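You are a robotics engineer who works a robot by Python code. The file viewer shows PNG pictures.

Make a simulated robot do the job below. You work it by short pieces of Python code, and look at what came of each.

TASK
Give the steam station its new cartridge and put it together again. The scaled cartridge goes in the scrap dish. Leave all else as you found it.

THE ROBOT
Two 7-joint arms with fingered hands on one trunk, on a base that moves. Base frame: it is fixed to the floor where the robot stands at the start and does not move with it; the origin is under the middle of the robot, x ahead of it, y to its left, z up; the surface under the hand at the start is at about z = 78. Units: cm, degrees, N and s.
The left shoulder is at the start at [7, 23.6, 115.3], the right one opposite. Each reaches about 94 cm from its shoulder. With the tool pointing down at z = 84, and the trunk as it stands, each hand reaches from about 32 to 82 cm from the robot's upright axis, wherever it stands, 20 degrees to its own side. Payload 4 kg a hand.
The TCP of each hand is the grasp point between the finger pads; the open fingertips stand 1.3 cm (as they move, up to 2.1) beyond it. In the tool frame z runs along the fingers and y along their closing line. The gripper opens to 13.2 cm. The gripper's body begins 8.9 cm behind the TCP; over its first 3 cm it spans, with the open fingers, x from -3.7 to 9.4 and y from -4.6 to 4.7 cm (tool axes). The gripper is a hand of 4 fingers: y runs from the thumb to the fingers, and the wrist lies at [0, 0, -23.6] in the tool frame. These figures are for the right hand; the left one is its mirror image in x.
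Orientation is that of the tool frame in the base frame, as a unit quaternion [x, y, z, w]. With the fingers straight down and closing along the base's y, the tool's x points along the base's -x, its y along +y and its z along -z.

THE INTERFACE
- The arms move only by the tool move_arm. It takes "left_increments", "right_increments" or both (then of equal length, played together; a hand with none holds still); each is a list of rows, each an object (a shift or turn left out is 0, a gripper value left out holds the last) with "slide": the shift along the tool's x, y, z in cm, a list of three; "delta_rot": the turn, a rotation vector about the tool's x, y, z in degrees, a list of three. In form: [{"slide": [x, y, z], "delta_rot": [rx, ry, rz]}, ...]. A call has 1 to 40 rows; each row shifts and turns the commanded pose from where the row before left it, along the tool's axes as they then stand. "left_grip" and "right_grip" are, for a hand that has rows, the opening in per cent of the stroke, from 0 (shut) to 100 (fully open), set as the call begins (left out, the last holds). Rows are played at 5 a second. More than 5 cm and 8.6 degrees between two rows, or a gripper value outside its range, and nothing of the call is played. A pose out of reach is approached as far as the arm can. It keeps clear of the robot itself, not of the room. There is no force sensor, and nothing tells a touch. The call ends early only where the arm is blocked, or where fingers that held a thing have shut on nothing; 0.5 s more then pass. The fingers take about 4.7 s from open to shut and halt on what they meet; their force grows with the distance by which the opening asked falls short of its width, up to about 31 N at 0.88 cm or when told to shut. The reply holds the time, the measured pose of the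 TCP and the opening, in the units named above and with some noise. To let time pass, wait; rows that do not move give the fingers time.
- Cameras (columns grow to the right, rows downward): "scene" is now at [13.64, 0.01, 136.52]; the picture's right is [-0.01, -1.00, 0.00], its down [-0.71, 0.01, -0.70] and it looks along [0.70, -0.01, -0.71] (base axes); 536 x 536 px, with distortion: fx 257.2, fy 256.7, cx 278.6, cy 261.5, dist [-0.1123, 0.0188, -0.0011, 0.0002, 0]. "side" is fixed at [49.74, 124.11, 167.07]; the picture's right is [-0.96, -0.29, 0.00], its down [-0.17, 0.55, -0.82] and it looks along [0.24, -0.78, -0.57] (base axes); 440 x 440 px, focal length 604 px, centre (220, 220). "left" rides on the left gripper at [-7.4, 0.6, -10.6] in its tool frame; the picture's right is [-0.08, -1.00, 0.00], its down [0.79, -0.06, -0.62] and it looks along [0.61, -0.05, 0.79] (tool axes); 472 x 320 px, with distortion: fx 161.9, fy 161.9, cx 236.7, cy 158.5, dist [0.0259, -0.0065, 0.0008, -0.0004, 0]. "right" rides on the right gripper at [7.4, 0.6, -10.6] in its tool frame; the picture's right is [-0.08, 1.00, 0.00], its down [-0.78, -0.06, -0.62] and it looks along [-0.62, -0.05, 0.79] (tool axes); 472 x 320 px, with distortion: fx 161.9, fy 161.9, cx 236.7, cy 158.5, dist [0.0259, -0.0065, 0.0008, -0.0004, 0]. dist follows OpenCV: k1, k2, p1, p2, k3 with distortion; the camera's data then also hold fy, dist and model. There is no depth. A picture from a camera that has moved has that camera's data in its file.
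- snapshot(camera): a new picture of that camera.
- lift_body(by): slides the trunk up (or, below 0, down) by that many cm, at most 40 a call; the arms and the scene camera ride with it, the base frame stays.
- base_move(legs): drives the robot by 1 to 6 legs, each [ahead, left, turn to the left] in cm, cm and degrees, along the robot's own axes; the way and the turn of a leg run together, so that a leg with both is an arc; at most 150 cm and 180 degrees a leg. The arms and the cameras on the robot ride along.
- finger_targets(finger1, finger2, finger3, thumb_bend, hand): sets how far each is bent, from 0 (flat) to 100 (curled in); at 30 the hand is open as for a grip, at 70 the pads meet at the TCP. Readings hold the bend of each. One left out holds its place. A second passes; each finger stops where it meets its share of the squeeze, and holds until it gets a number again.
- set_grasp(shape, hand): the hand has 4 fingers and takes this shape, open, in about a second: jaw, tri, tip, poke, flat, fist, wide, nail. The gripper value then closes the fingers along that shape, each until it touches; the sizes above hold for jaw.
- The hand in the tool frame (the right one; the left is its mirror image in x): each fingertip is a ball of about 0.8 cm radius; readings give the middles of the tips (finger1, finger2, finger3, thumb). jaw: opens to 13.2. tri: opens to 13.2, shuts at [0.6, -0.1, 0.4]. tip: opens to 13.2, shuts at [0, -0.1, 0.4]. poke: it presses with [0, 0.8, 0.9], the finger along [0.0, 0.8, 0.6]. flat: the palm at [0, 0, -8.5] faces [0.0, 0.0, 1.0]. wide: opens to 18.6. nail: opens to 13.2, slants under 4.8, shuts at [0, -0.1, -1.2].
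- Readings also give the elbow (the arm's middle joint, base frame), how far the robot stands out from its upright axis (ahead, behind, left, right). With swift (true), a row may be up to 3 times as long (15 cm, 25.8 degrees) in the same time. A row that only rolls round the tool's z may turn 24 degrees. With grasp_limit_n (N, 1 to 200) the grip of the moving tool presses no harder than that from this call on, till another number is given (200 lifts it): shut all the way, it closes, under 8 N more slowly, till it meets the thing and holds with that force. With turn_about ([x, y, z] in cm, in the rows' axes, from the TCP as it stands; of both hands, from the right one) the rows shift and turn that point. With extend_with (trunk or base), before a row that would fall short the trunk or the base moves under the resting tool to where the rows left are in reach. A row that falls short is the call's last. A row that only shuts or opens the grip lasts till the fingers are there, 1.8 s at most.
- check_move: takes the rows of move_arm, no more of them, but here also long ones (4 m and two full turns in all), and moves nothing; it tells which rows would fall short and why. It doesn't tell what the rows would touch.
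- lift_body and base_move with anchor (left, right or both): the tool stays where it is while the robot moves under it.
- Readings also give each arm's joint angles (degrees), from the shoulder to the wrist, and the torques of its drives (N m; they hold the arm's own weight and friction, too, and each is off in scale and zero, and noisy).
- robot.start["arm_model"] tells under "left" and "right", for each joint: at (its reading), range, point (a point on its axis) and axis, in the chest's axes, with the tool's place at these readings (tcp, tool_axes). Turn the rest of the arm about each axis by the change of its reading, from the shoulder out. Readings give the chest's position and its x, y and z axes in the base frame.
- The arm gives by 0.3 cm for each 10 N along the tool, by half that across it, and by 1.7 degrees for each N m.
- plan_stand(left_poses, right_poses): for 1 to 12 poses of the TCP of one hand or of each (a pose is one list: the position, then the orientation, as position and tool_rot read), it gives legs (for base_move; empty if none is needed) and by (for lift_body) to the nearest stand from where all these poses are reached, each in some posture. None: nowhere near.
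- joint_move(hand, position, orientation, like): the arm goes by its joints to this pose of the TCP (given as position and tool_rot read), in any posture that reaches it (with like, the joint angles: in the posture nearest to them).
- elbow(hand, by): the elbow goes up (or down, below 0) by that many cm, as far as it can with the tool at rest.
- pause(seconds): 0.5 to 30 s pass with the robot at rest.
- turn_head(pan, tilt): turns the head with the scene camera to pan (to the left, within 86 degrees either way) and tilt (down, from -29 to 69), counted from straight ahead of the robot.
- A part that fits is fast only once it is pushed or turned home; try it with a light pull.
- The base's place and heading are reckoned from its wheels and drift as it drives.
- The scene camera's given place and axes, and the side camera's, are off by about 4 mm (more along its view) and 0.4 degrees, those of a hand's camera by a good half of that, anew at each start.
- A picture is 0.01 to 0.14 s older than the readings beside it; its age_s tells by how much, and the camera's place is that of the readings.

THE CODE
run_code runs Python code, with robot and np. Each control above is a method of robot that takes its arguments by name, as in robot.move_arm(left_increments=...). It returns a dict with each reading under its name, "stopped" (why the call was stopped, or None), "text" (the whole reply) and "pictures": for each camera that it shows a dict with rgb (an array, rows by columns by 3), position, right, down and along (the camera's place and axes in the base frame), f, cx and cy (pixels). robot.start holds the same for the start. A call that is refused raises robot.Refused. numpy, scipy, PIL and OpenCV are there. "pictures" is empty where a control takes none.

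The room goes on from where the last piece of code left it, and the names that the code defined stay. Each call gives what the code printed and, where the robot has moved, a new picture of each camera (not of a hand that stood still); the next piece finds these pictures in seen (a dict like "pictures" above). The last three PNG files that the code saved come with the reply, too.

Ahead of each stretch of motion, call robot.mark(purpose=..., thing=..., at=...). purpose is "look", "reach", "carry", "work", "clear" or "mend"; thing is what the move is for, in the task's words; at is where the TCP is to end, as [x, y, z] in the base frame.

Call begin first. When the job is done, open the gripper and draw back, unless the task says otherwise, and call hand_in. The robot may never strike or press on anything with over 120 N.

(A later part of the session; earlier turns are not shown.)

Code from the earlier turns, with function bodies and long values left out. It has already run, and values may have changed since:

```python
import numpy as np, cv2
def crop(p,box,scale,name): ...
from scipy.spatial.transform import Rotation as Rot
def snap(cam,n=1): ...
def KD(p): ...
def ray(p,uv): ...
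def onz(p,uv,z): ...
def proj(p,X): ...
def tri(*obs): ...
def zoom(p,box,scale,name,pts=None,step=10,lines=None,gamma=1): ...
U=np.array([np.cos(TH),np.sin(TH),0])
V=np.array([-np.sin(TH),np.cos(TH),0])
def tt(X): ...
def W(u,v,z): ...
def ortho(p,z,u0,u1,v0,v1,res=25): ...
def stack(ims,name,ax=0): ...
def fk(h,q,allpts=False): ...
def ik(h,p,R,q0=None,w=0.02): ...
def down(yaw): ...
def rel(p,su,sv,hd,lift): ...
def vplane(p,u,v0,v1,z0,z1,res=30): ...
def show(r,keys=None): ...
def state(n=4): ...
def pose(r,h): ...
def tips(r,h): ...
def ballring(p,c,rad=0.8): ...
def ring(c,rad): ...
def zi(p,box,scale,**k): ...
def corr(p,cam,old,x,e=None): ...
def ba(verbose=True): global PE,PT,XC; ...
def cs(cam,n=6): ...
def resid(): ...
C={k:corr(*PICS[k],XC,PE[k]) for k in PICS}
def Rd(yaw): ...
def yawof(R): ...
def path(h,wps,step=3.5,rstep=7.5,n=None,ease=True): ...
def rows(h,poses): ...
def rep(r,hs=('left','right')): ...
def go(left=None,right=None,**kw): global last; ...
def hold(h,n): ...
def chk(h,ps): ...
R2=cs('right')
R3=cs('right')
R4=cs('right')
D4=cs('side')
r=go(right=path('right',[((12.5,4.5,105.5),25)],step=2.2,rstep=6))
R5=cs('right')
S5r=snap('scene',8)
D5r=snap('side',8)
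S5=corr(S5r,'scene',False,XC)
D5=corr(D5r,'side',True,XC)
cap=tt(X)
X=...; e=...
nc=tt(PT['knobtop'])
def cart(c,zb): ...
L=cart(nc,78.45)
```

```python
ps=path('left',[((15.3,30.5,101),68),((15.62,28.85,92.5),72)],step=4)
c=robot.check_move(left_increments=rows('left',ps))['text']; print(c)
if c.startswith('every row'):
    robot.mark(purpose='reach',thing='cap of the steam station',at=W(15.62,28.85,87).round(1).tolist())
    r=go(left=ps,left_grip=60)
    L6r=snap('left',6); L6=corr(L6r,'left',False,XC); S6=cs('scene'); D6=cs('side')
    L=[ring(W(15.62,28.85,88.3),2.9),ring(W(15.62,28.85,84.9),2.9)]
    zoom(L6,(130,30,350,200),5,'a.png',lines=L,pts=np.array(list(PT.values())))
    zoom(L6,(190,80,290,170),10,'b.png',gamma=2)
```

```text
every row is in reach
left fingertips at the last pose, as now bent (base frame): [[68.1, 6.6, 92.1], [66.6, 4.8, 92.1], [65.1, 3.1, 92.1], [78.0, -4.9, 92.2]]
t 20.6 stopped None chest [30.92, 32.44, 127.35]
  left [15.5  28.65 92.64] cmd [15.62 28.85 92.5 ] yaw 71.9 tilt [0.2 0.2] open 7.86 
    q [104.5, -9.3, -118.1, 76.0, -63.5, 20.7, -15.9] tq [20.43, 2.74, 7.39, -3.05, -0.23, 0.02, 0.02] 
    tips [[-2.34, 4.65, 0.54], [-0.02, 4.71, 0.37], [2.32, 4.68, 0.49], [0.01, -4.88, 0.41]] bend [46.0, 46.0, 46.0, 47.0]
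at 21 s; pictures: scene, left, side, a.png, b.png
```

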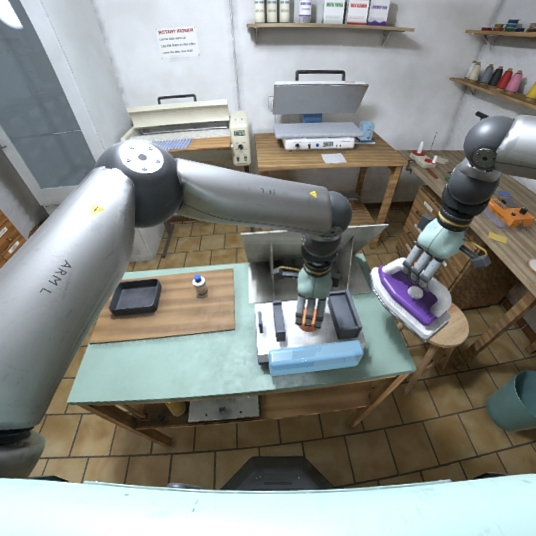

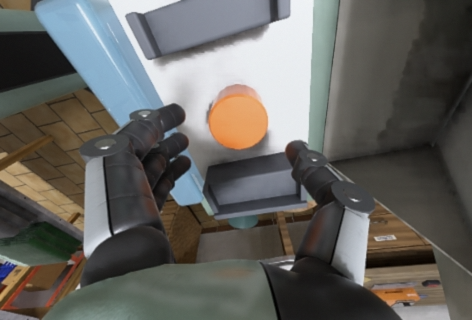

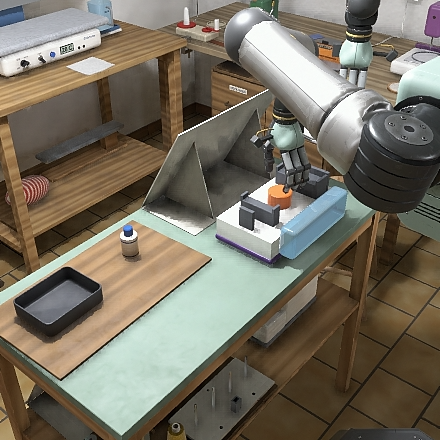

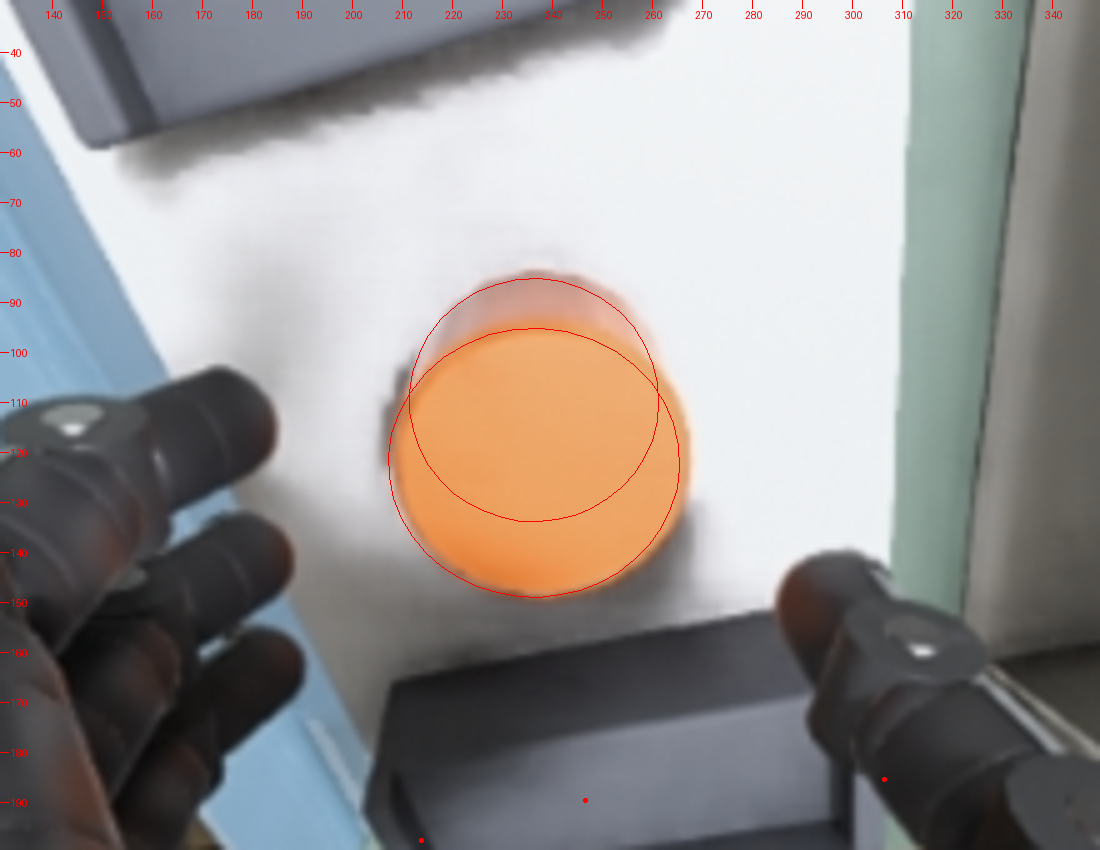

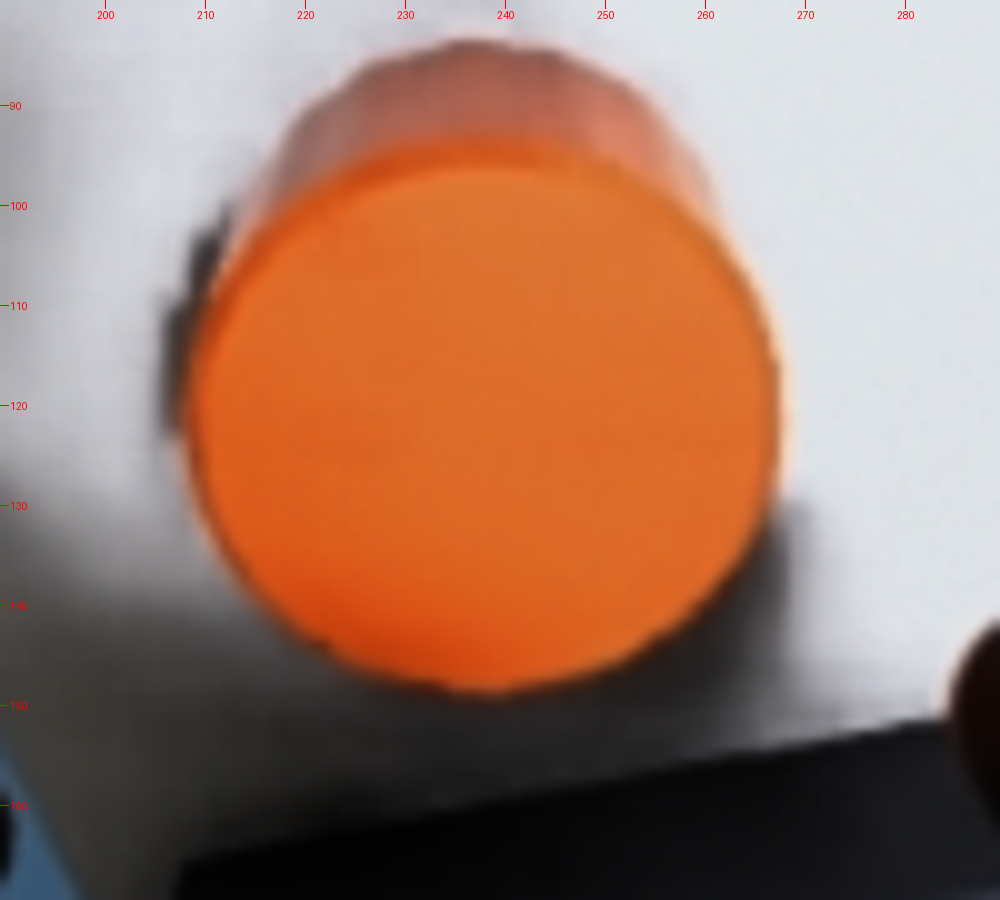

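```python
print(tt(onz(L6,(238,120.6),88.2)))
r=go(left=path('left',[((15.8,29.04,86.85),72)],step=1.6),left_grip=54)
L7=cs('left')
if not r['stopped']:
    r=go(left=hold('left',1),left_grip=0,grasp_limit_n=20)
g_cap=r
L8=cs('left'); D8=cs('side'); S8=cs('scene')
rep(r,['right'])
L=[ring(W(15.78,28.87,88.3),2.9),ring(W(15.78,28.87,84.9),2.9)]
stack([zi(L7,(160,80,320,220),3.5,lines=L),zi(L8,(160,80,320,220),3.5,lines=L)],'a.png',1)
zoom(D8,(230,150,330,240),10,'b.png',step=5)
```

```text
[15.88 29.23 88.2 ]
t 21.9 stopped None chest [30.93, 32.42, 127.35]
  left [15.56 29.07 86.9 ] cmd [15.8  29.04 86.85] yaw 71.9 tilt [0.1 0.2] open 7.08 
    q [98.4, -10.7, -121.6, 72.6, -60.3, 17.1, -17.1] tq [21.37, 1.88, 7.22, -2.45, -0.09, -0.17, 0.09] 
    tips [[-2.28, 4.29, 0.48], [-0.01, 4.33, 0.5], [2.39, 4.27, 0.63], [0.02, -4.45, 0.38]] bend [49.0, 49.0, 49.0, 49.0]
t 24.0 stopped None chest [30.93, 32.41, 127.35]
  left [15.7  28.93 86.94] cmd [15.8  29.04 86.85] yaw 71.9 tilt [0.1 0.2] open 4.74 
    q [98.3, -10.8, -121.6, 72.3, -60.3, 17.1, -17.2] tq [21.07, 1.19, 7.31, -3.38, -0.15, -0.17, 0.06] 
    tips [[-2.28, 2.57, 0.47], [0.1, 3.48, 0.49], [2.33, 2.59, 0.49], [-0.03, -3.56, 0.25]] bend [59.0, 54.0, 59.0, 54.0]
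t 24.0 stopped None chest [30.93, 32.41, 127.35]
  right [ 12.52   4.31 105.52] cmd [ 12.5   4.5 105.5] yaw 25.1 tilt [-0.3  0. ] open 2.34 
    q [131.4, 49.5, -131.6, 104.8, -75.6, 22.4, 17.9] tq [33.01, -4.56, 9.33, -3.42, -0.07, -0.09, 0.13] 
    tips [[2.29, 1.75, 0.49], [-0.01, 1.8, 0.49], [-2.26, 1.8, 0.51], [-0.03, -2.08, 0.28]] bend [64.0, 64.0, 64.0, 62.0]
at 24 s; pictures: scene, left, side, a.png, b.png
```

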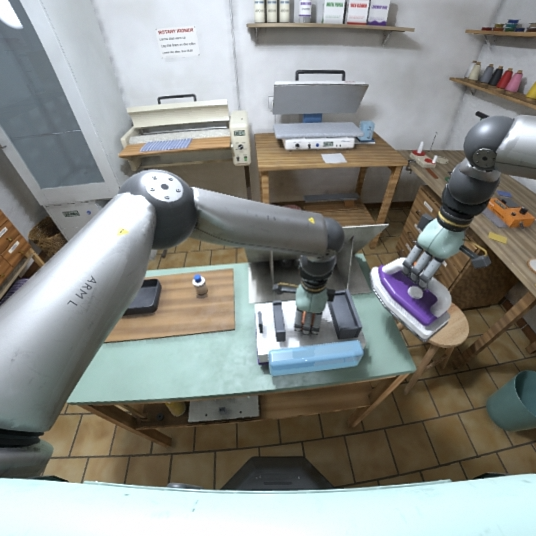

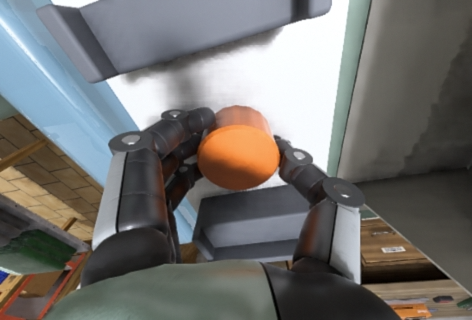

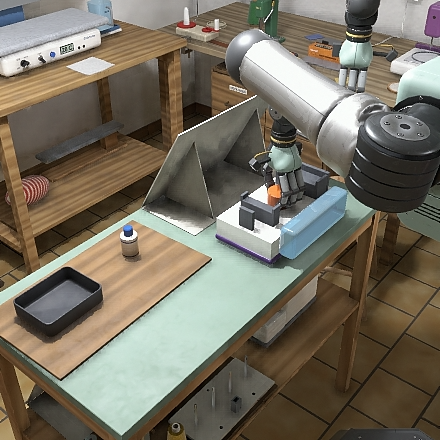

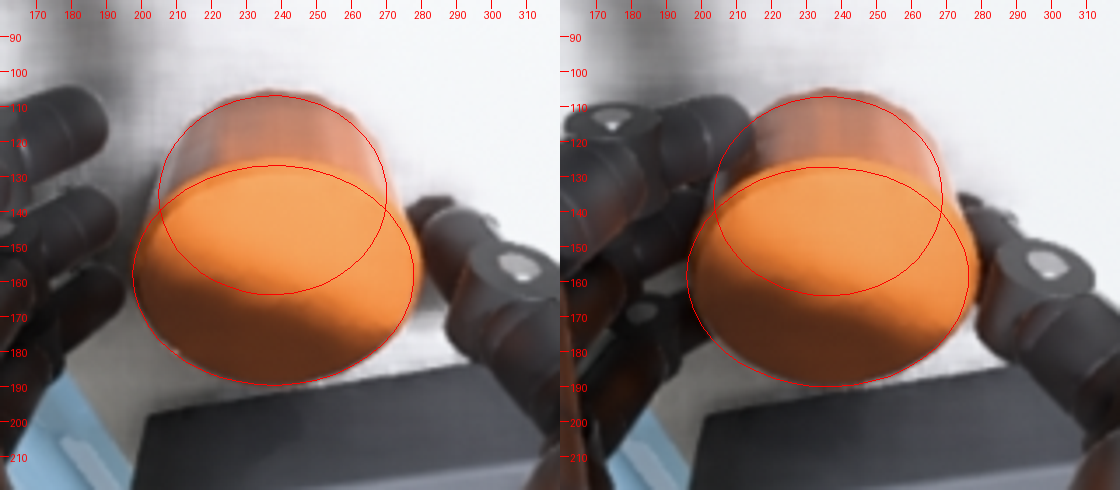

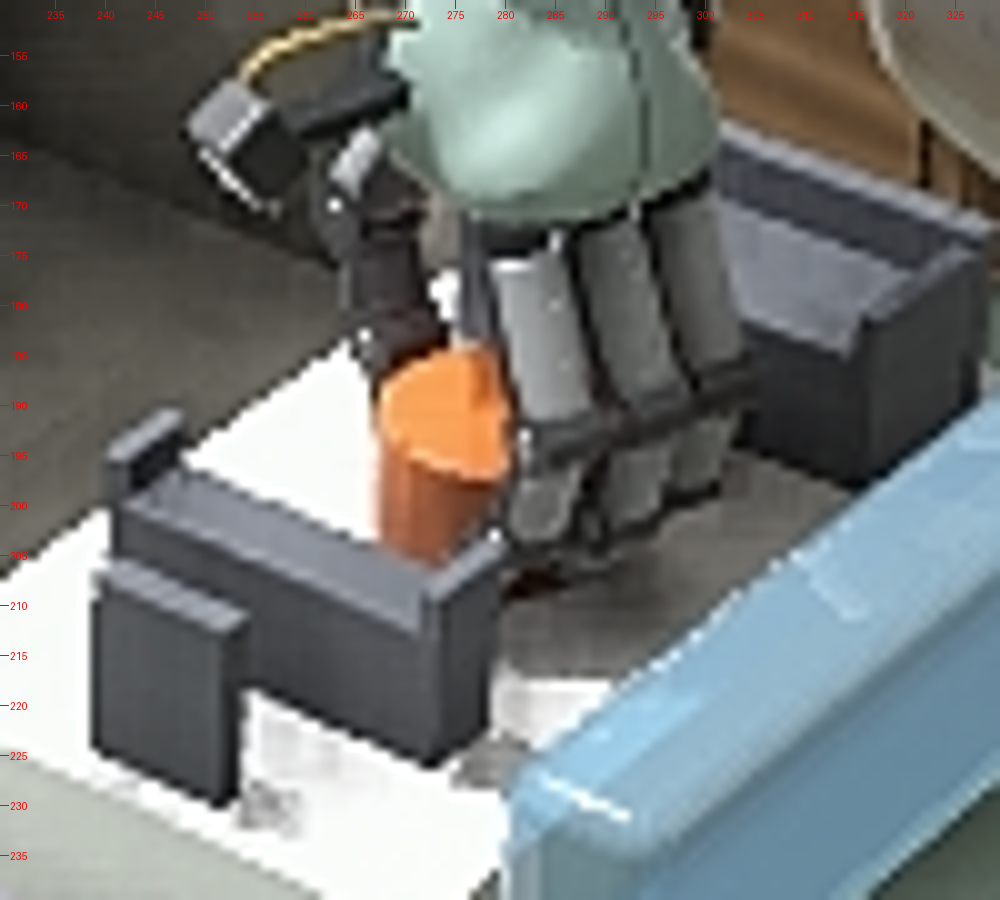

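```python
def force(r,r0,h='left'):
    q=np.array(r[h+'_joint angles'],float); p,R=fk(h,q); J=np.zeros((6,7))
    for i in range(7):
        d=q.copy(); d[i]+=.01; p2,R2_=fk(h,d)
        J[:3,i]=(p2-p)/100/np.radians(.01); J[3:,i]=Rot.from_matrix(R2_@R.T).as_rotvec()/np.radians(.01)
    dt=np.array(r[h+'_joint torques'])-np.array(r0[h+'_joint torques']); w=1/np.array([.6,.6,.3,.3,.1,.1,.1])
    F=np.linalg.lstsq(J[:3].T*w[:,None],dt*w,rcond=None)[0]; F=np.array(r['chest axes']).T@F
    print('force by hand (u,v,z)',np.round([F@U,F@V,F[2]],1),'dtq',dt.round(2))
robot.mark(purpose='work',thing='cap of the steam station',at=W(15.8,29.04,92).round(1).tolist())
r=go(left=path('left',[((15.8,29.04,87.55),72)],n=3,ease=False))
force(r,g_cap)
L9=cs('left'); D9=cs('side')
stack([zi(L8,(160,80,320,220),3.5,lines=L),zi(L9,(160,80,320,220),3.5,lines=L)],'a.png',1)
stack([zi(D8,(210,170,320,275),5),zi(D9,(210,170,320,275),5)],'b.png',1)
```

```text
t 24.8 stopped None chest [31.13, 32.19, 127.36]
  left [15.62 28.96 86.92] cmd [15.8  29.04 87.55] yaw 71.8 tilt [-0.   0.3] open 4.69 
    q [98.6, -10.6, -121.4, 72.9, -60.6, 17.1, -17.0] tq [28.84, 2.4, 11.32, -5.1, -0.36, -0.07, 0.13] 
    tips [[-2.23, 2.5, 0.46], [0.1, 3.48, 0.49], [2.33, 2.59, 0.49], [0.0, -3.75, 0.4]] bend [60.0, 54.0, 59.0, 54.0]
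force by hand (u,v,z) [-0.4  0.6 17.9] dtq [ 7.77  1.21  4.01 -1.72 -0.21  0.1   0.07]
at 25 s; pictures: scene, side, a.png, b.png
```

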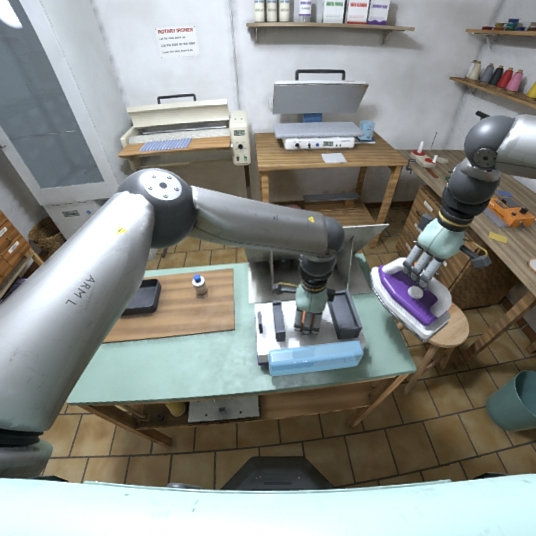

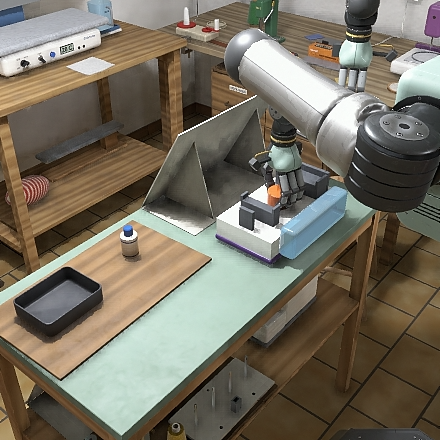

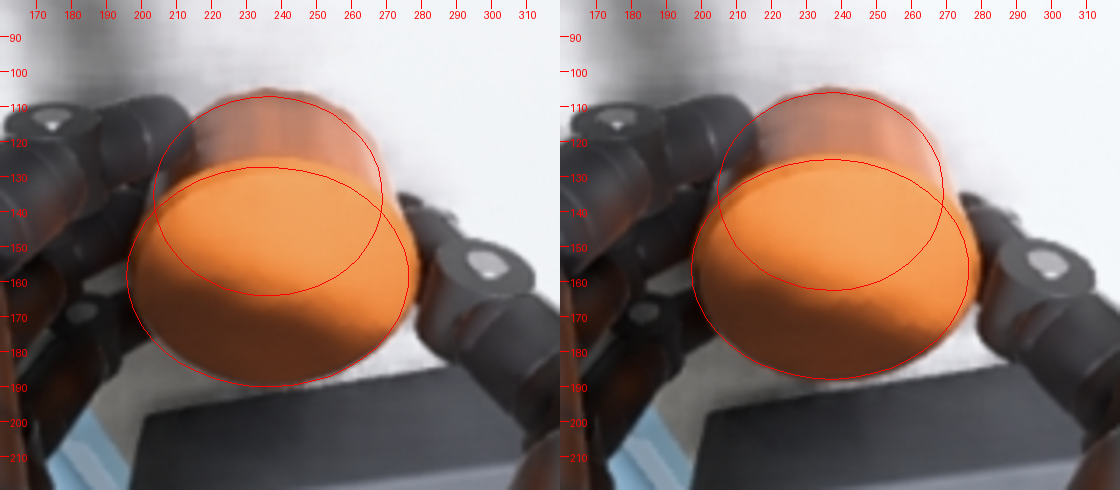

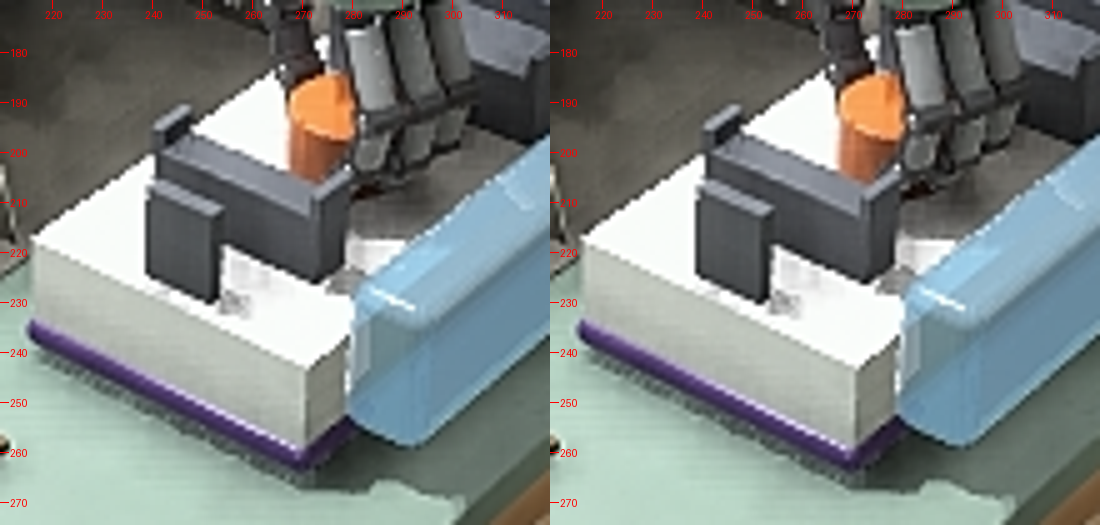

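```python
ps=[(W(15.8,29.04,87.0),Rd(y)) for y in (74,79,85,91,97,102)]
r=go(left=ps,left_grip=0,grasp_limit_n=30)
force(r,g_cap)
L10=cs('left'); D10=cs('side')
stack([zi(L9,(160,80,320,220),3.5,lines=L),zi(L10,(160,80,320,220),3.5,lines=L)],'a.png',1)
stack([zi(D8,(210,170,320,275),5),zi(D10,(210,170,320,275),5)],'b.png',1)
```

```text
t 26.4 stopped None chest [30.96, 32.36, 127.26]
  left [15.6  28.94 86.89] cmd [15.8  29.04 87.  ] yaw 101.9 tilt [0. 0.] open 4.6 
    q [94.5, -8.8, -115.2, 71.0, -66.6, 12.2, 8.8] tq [23.13, 2.72, 8.34, -2.66, -0.99, -0.24, 0.15] 
    tips [[-2.23, 2.5, 0.46], [0.1, 3.48, 0.49], [2.33, 2.59, 0.49], [-0.02, -3.56, 0.29]] bend [60.0, 54.0, 59.0, 54.0]
force by hand (u,v,z) [-0.7  2.5  6.3] dtq [ 2.06  1.53  1.03  0.72 -0.84 -0.07  0.09]
at 26 s; pictures: scene, left, side, a.png, b.png
```

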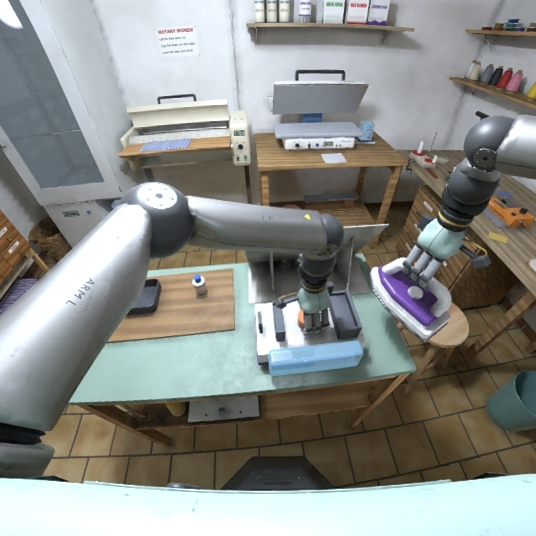

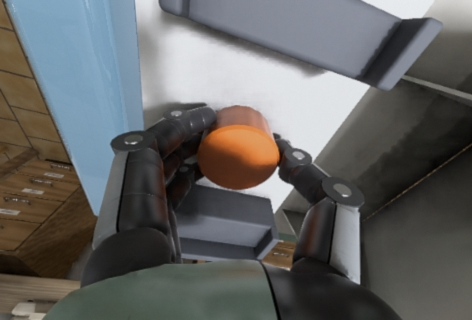

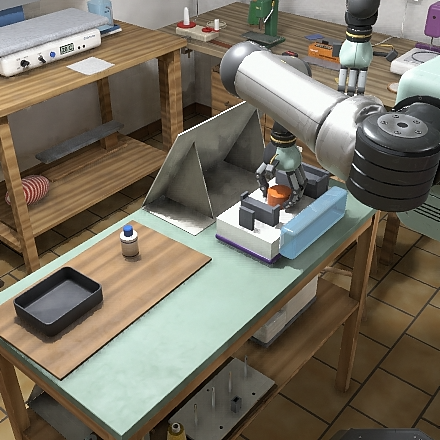

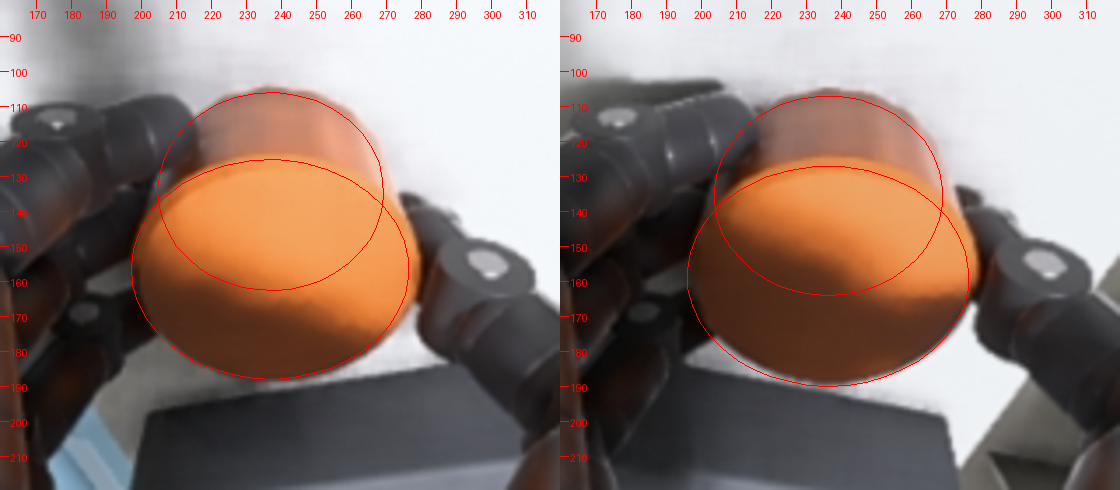

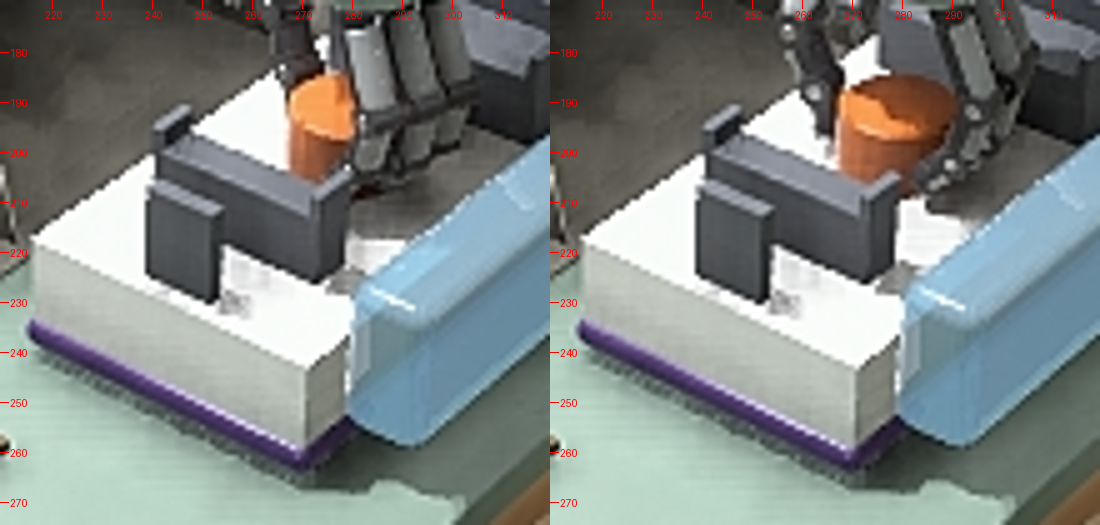

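```python
y=102
for k in range(4):
    ps=[(W(15.8,29.04,87.2),Rd(y+d)) for d in (6,12,18)]; y+=18
    r=go(left=ps); force(r,g_cap)
    z=r['left_position'][2]
    if r['stopped'] or z>87.15 or abs(r['left_joint torques'][6])>0.5: break
L11=cs('left'); D11=cs('side')
stack([zi(L10,(160,80,320,220),3.5,lines=L),zi(L11,(160,80,320,220),3.5,lines=L)],'a.png',1)
stack([zi(D10,(210,170,320,275),5),zi(D11,(210,170,320,275),5)],'b.png',1)
```

```text
t 27.3 stopped None chest [30.98, 32.35, 127.25]
  left [15.6  28.81 87.03] cmd [15.8  29.04 87.2 ] yaw 120.0 tilt [-0.2  0.1] open 4.6 
    q [92.3, -8.1, -111.6, 69.8, -70.0, 9.5, 24.6] tq [26.25, 2.55, 9.78, -2.78, -0.91, -0.7, 0.12] 
    tips [[-2.23, 2.5, 0.46], [0.1, 3.48, 0.49], [2.33, 2.59, 0.49], [-0.02, -3.56, 0.29]] bend [60.0, 54.0, 59.0, 54.0]
force by hand (u,v,z) [ 0.6  2.3 11.6] dtq [ 5.18  1.36  2.47  0.6  -0.76 -0.53  0.06]
t 28.2 stopped None chest [30.9, 32.34, 127.36]
  left [15.59 28.76 87.03] cmd [15.8  29.04 87.2 ] yaw 137.9 tilt [-0.4  0.4] open 4.6 
    q [91.0, -8.1, -109.4, 68.5, -72.2, 8.0, 41.0] tq [25.53, 2.23, 8.75, -2.63, -0.73, -0.61, 0.12] 
    tips [[-2.23, 2.5, 0.46], [0.1, 3.48, 0.49], [2.33, 2.59, 0.49], [-0.02, -3.56, 0.29]] bend [60.0, 54.0, 59.0, 54.0]
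force by hand (u,v,z) [0.6 1.9 8.4] dtq [ 4.46  1.04  1.44  0.75 -0.58 -0.44  0.06]
t 29.1 stopped None chest [30.89, 32.35, 127.32]
  left [15.58 28.79 87.01] cmd [15.8  29.04 87.2 ] yaw 156.1 tilt [-0.1  0.1] open 4.6 
    q [91.1, -7.9, -109.5, 68.9, -71.9, 7.8, 59.4] tq [25.63, 2.69, 9.0, -2.5, -0.82, -0.8, 0.16] 
    tips [[-2.23, 2.5, 0.46], [0.1, 3.48, 0.49], [2.33, 2.59, 0.49], [-0.02, -3.56, 0.29]] bend [60.0, 54.0, 59.0, 54.0]
force by hand (u,v,z) [1.  2.1 9.1] dtq [ 4.56  1.5   1.69  0.88 -0.67 -0.63  0.1 ]
t 30.2 stopped None chest [31.06, 32.24, 127.15]
  left [15.59 28.76 87.03] cmd [15.8  29.04 87.2 ] yaw 173.9 tilt [0. 0.] open 4.62 
    q [91.4, -7.7, -109.6, 69.5, -71.6, 7.9, 77.6] tq [25.92, 2.98, 8.32, -2.66, -1.39, -0.7, 0.14] 
    tips [[-2.23, 2.5, 0.46], [0.1, 3.48, 0.49], [2.33, 2.59, 0.49], [-0.02, -3.56, 0.29]] bend [60.0, 54.0, 59.0, 54.0]
force by hand (u,v,z) [0.6 4.  9.6] dtq [ 4.85  1.79  1.01  0.72 -1.24 -0.53  0.08]
at 30 s; pictures: scene, left, side, a.png, b.png
```

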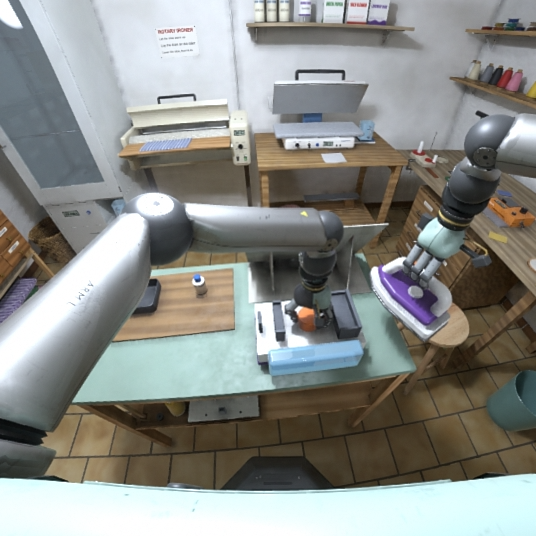

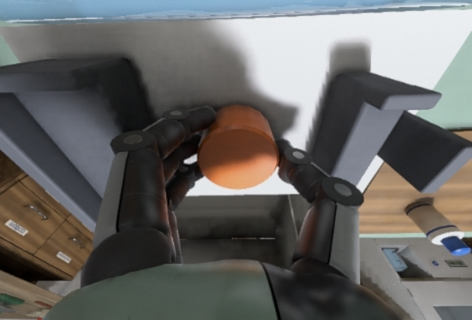

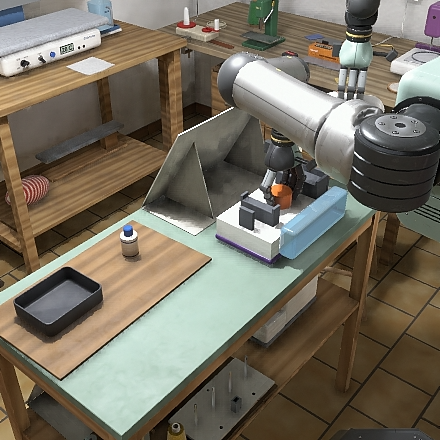

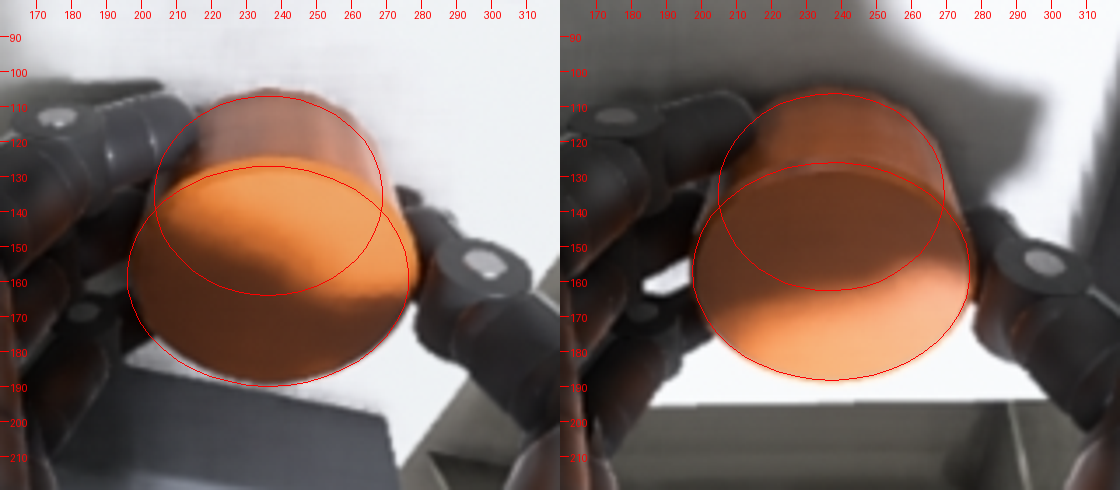

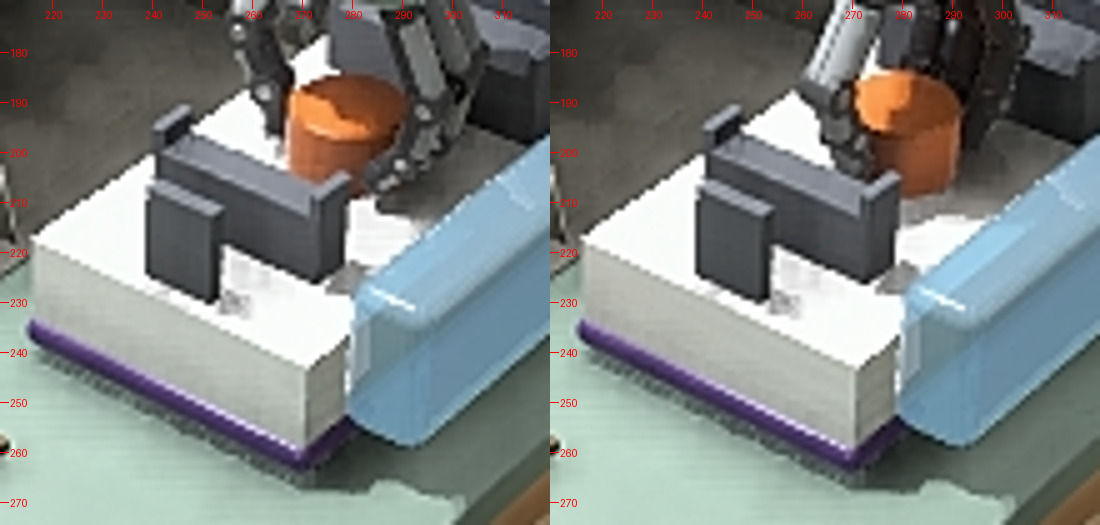

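```python
ps=[(W(15.78,29.0,87.2+0.2*(i+1)/11),Rd(174+8*(i+1))) for i in range(11)]
r=go(left=ps); force(r,g_cap)
L12=cs('left'); D12=cs('side')
stack([zi(L10,(160,80,320,220),3.5,lines=L),zi(L12,(160,80,320,220),3.5,lines=L)],'a.png',1)
stack([zi(d,(260,176,300,216),9,lines=L) for d in (D5,D10,D11,D12)],'b.png',1)
```

```text
t 32.7 stopped None chest [31.05, 32.08, 127.54]
  left [15.82 28.71 87.13] cmd [15.78 29.   87.4 ] yaw -98.0 tilt [-0.1 -0.1] open 4.62 
    q [88.7, -7.1, -105.8, 68.1, -74.5, 4.4, 163.5] tq [26.11, 1.23, 9.95, -1.2, -2.17, 0.11, 0.16] 
    tips [[-2.23, 2.5, 0.46], [0.1, 3.48, 0.49], [2.33, 2.59, 0.49], [0.01, -3.48, 0.29]] bend [59.0, 54.0, 59.0, 54.0]
force by hand (u,v,z) [-3.7  5.8 15.8] dtq [ 5.04  0.04  2.64  2.18 -2.02  0.28  0.1 ]
at 33 s; pictures: scene, left, side, a.png, b.png
```

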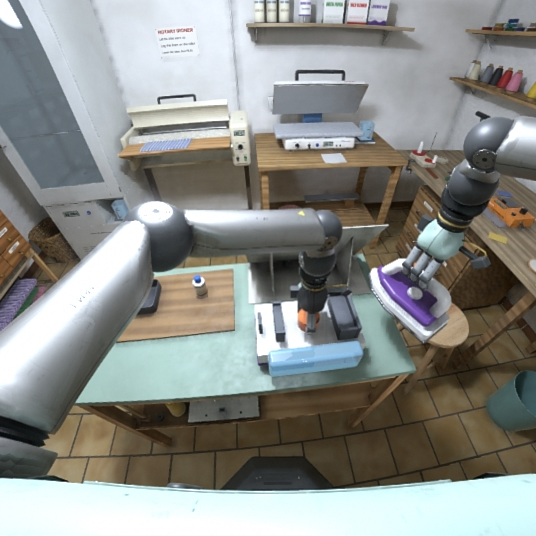

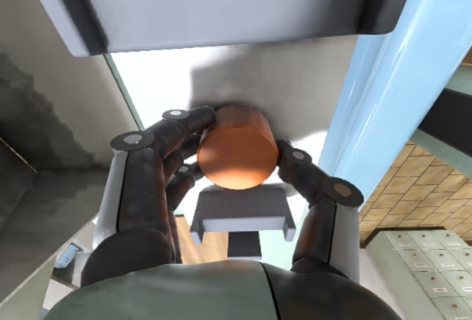

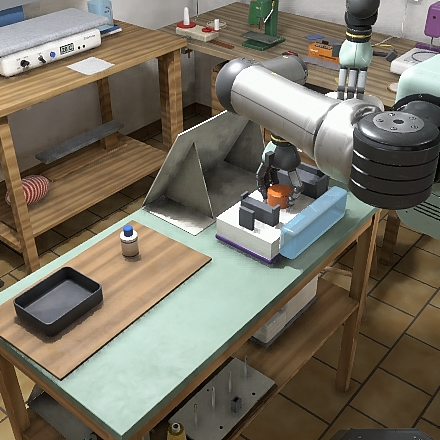

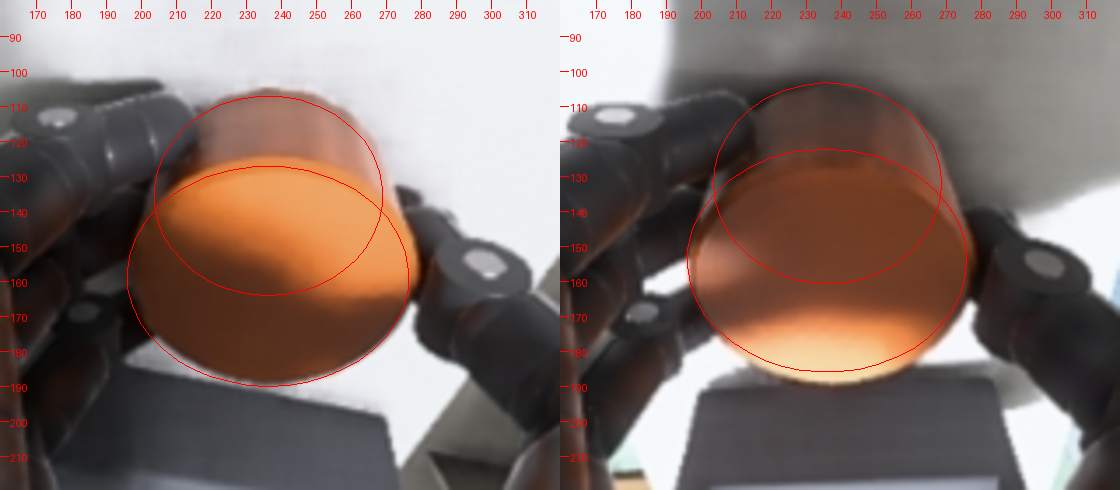

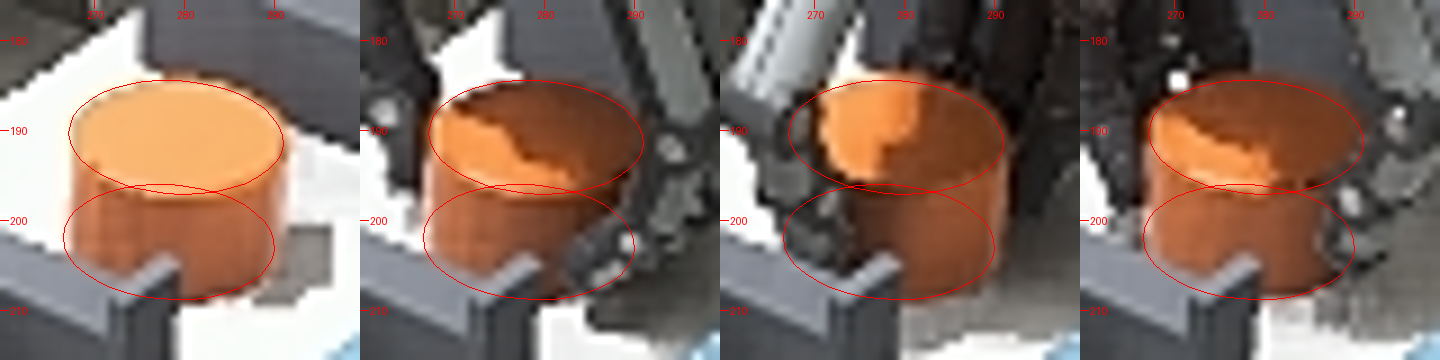

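```python
CU,CV=15.78,28.93
def rewind(y0,y1,z0,z1,up=2.0):
    s=np.sign(y1-y0); a=y0+s*14; b=y1-s*12; n=int(np.ceil(abs(b-a)/22))
    ps=[(W(CU,CV,z0+up*.5),Rd(y0+s*6)),(W(CU,CV,z0+up),Rd(a))]+[(W(CU,CV,z0+up),Rd(y)) for y in np.linspace(a,b,n+1)[1:]]
    return ps+[(W(CU,CV,z1+up*.4),Rd(y1-s*4)),(W(CU,CV,z1),Rd(y1))]
r=go(left=[(W(CU,CV,87.15),Rd(262))]*3,left_grip=53)
L13=cs('left'); D13=cs('side')
if r['left_opening']>6.3:
    r=go(left=rewind(262,-62,87.15,87.1))
    L14=cs('left'); D14=cs('side')
    stack([zi(L13,(160,80,320,220),3.5,lines=L),zi(L14,(160,80,320,220),3.5,lines=L)],'a.png',1)
    stack([zi(d,(260,176,300,216),9,lines=L) for d in (D5,D12,D13,D14)],'b.png',1)
```

```text
t 34.4 stopped None chest [30.91, 32.36, 127.65]
  left [15.78 28.78 87.21] cmd [15.78 28.93 87.15] yaw -98.1 tilt [-0.   0.3] open 7.07 
    q [88.8, -7.8, -106.0, 67.1, -75.1, 4.8, 163.2] tq [20.74, -0.65, 8.04, -0.91, -0.08, -0.15, 0.11] 
    tips [[-2.34, 4.3, 0.62], [0.06, 4.34, 0.41], [2.3, 4.24, 0.66], [0.0, -4.53, 0.43]] bend [49.0, 49.0, 49.0, 48.0]
t 38.5 stopped None chest [30.99, 32.3, 127.24]
  left [15.54 28.68 87.28] cmd [15.78 28.93 87.1 ] yaw -62.3 tilt [-0.1  0. ] open 7.07 
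    q [101.8, -12.3, -126.2, 74.0, -54.9, 21.1, -147.5] tq [21.08, 2.56, 6.95, -3.28, -0.05, -0.25, 0.12] 
    tips [[-2.34, 4.3, 0.62], [0.06, 4.34, 0.41], [2.3, 4.24, 0.66], [0.0, -4.53, 0.43]] bend [49.0, 49.0, 49.0, 49.0]
at 39 s; pictures: scene, left, side, a.png, b.png
```

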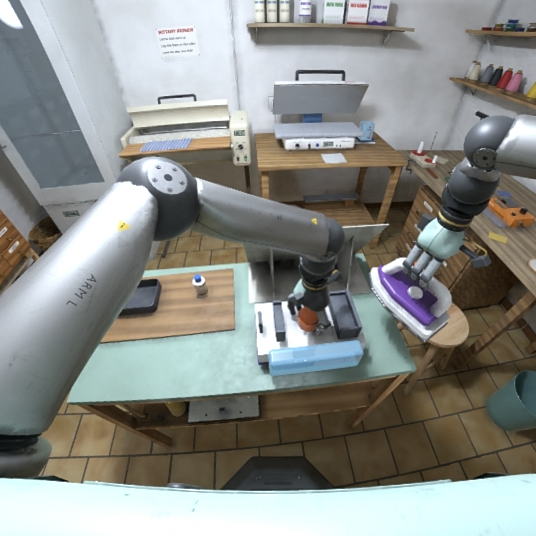

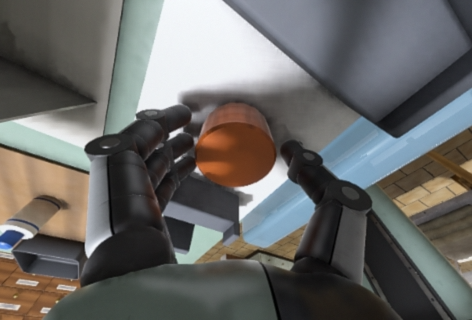

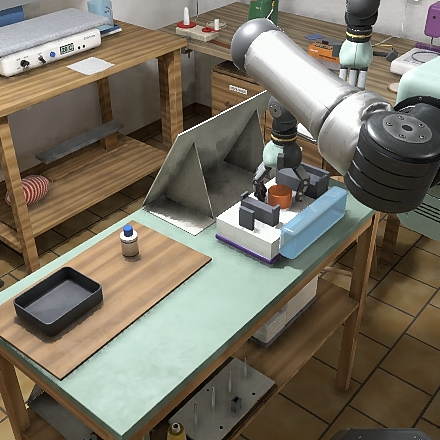

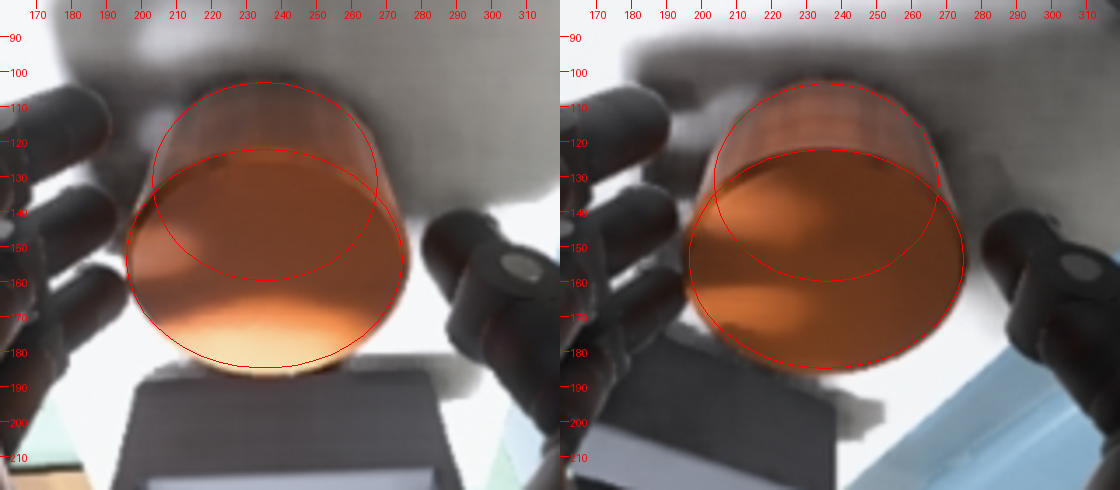

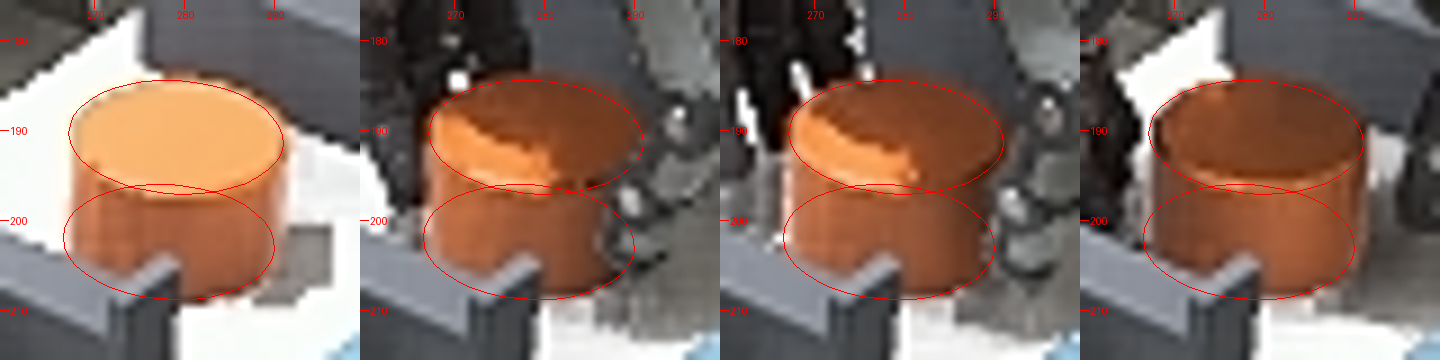

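```python
CU,CV=15.88,29.02
r=go(left=[(W(CU,CV,87.0),Rd(-62))]*4,left_grip=0,grasp_limit_n=30)
g2=r; z0=r['left_position'][2]; y=-62; zc=87.3
for k in range(5):
    ps=[(W(CU,CV,zc+0.07*(i+1)/8),Rd(y+8*(i+1))) for i in range(8)]; y+=64; zc+=0.07
    r=go(left=ps); force(r,g2)
    lag=zc-r['left_position'][2]; print('yaw',y,'lag',lag)
    if r['stopped'] or lag<0.04 or abs(r['left_joint torques'][6])>0.5: break
L15=cs('left'); D15=cs('side')
stack([zi(L14,(160,80,320,220),3.5,lines=L),zi(L15,(160,80,320,220),3.5,lines=L)],'a.png',1)
stack([zi(d,(260,176,300,216),9,lines=L) for d in (D5,D14,D15)],'b.png',1)
```

```text
t 39.8 stopped None chest [31.0, 32.3, 127.24]
  left [15.68 28.83 87.02] cmd [15.88 29.02 87.  ] yaw -62.1 tilt [-0.1  0. ] open 5.05 
    q [101.6, -12.2, -126.4, 73.9, -54.8, 21.0, -147.4] tq [20.67, 2.03, 6.74, -2.98, 0.03, 0.17, 0.04] 
    tips [[-2.29, 2.93, 0.64], [0.02, 3.64, 0.53], [2.23, 2.84, 0.57], [-0.04, -3.87, 0.4]] bend [57.0, 53.0, 58.0, 53.0]
t 41.8 stopped None chest [31.05, 32.25, 127.21]
  left [15.57 28.84 87.15] cmd [15.88 29.02 87.37] yaw 1.8 tilt [-0.3  0.4] open 4.72 
    q [94.1, -9.1, -114.2, 69.8, -68.0, 12.3, -92.4] tq [25.25, 3.36, 8.03, -3.65, -1.22, -0.84, 0.08] 
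    tips [[-2.34, 2.72, 0.43], [-0.02, 3.43, 0.48], [2.31, 2.59, 0.55], [-0.02, -3.48, 0.28]] bend [59.0, 54.0, 59.0, 54.0]
force by hand (u,v,z) [2.6 3.7 9.9] dtq [ 4.58  1.33  1.29 -0.67 -1.25 -1.01  0.04]
yaw 2 lag 0.21999999999998465
t 43.7 stopped None chest [30.98, 32.24, 127.17]
  left [15.66 28.74 87.28] cmd [15.88 29.02 87.44] yaw 66.0 tilt [-0.3  0. ] open 4.68 
    q [92.4, -8.2, -110.8, 69.3, -70.8, 9.5, -29.8] tq [24.33, 2.83, 8.26, -2.09, -1.62, -0.21, 0.13] 
    tips [[-2.34, 2.72, 0.43], [-0.02, 3.43, 0.48], [2.31, 2.59, 0.55], [-0.02, -3.48, 0.28]] bend [59.0, 54.0, 59.0, 54.0]
force by hand (u,v,z) [-0.5  4.9 10.6] dtq [ 3.66  0.8   1.52  0.89 -1.65 -0.38  0.09]
yaw 66 lag 0.15999999999998238
t 45.8 stopped None chest [31.03, 32.25, 127.09]
  left [15.85 28.98 87.4 ] cmd [15.88 29.02 87.51] yaw 130.3 tilt [-0.2  0.2] open 4.66 
    q [93.3, -8.4, -112.0, 69.8, -69.9, 10.5, 35.3] tq [25.05, 1.19, 9.45, -1.65, -1.5, 0.4, 0.14] 
    tips [[-2.34, 2.72, 0.43], [-0.02, 3.43, 0.48], [2.27, 2.67, 0.55], [-0.02, -3.48, 0.28]] bend [59.0, 54.0, 59.0, 54.0]
force by hand (u,v,z) [-2.9  4.2 13.8] dtq [ 4.38 -0.84  2.71  1.33 -1.53  0.23  0.1 ]
yaw 130 lag 0.10999999999997101
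t 47.7 stopped None chest [31.11, 32.23, 127.22]
  left [15.8  28.87 87.42] cmd [15.88 29.02 87.58] yaw -165.9 tilt [0.2 0.2] open 4.62 
    q [91.8, -7.6, -109.6, 69.8, -71.7, 7.9, 98.0] tq [24.3, 0.35, 10.92, -1.03, -0.82, 0.59, 0.14] 
    tips [[-2.34, 2.72, 0.43], [-0.02, 3.43, 0.48], [2.27, 2.67, 0.55], [-0.02, -3.48, 0.28]] bend [58.0, 54.0, 59.0, 55.0]
force by hand (u,v,z) [-3.8  1.9 14.3] dtq [ 3.63 -1.68  4.18  1.95 -0.85  0.42  0.1 ]
yaw 194 lag 0.15999999999996817
t 49.7 stopped None chest [31.06, 32.27, 127.22]
  left [15.79 28.94 87.37] cmd [15.88 29.02 87.65] yaw -102.0 tilt [-0.1  0.4] open 4.61 
    q [90.6, -7.7, -107.7, 68.6, -73.8, 6.6, 160.7] tq [25.93, -0.34, 11.82, -1.89, 0.12, -0.2, 0.11] 
    tips [[-2.34, 2.72, 0.43], [-0.02, 3.43, 0.48], [2.27, 2.67, 0.55], [-0.02, -3.48, 0.28]] bend [59.0, 54.0, 59.0, 55.0]
force by hand (u,v,z) [-0.4 -1.  14.8] dtq [ 5.26 -2.37  5.08  1.09  0.09 -0.37  0.07]
yaw 258 lag 0.2799999999999585
at 50 s; pictures: scene, left, side, a.png, b.png
```

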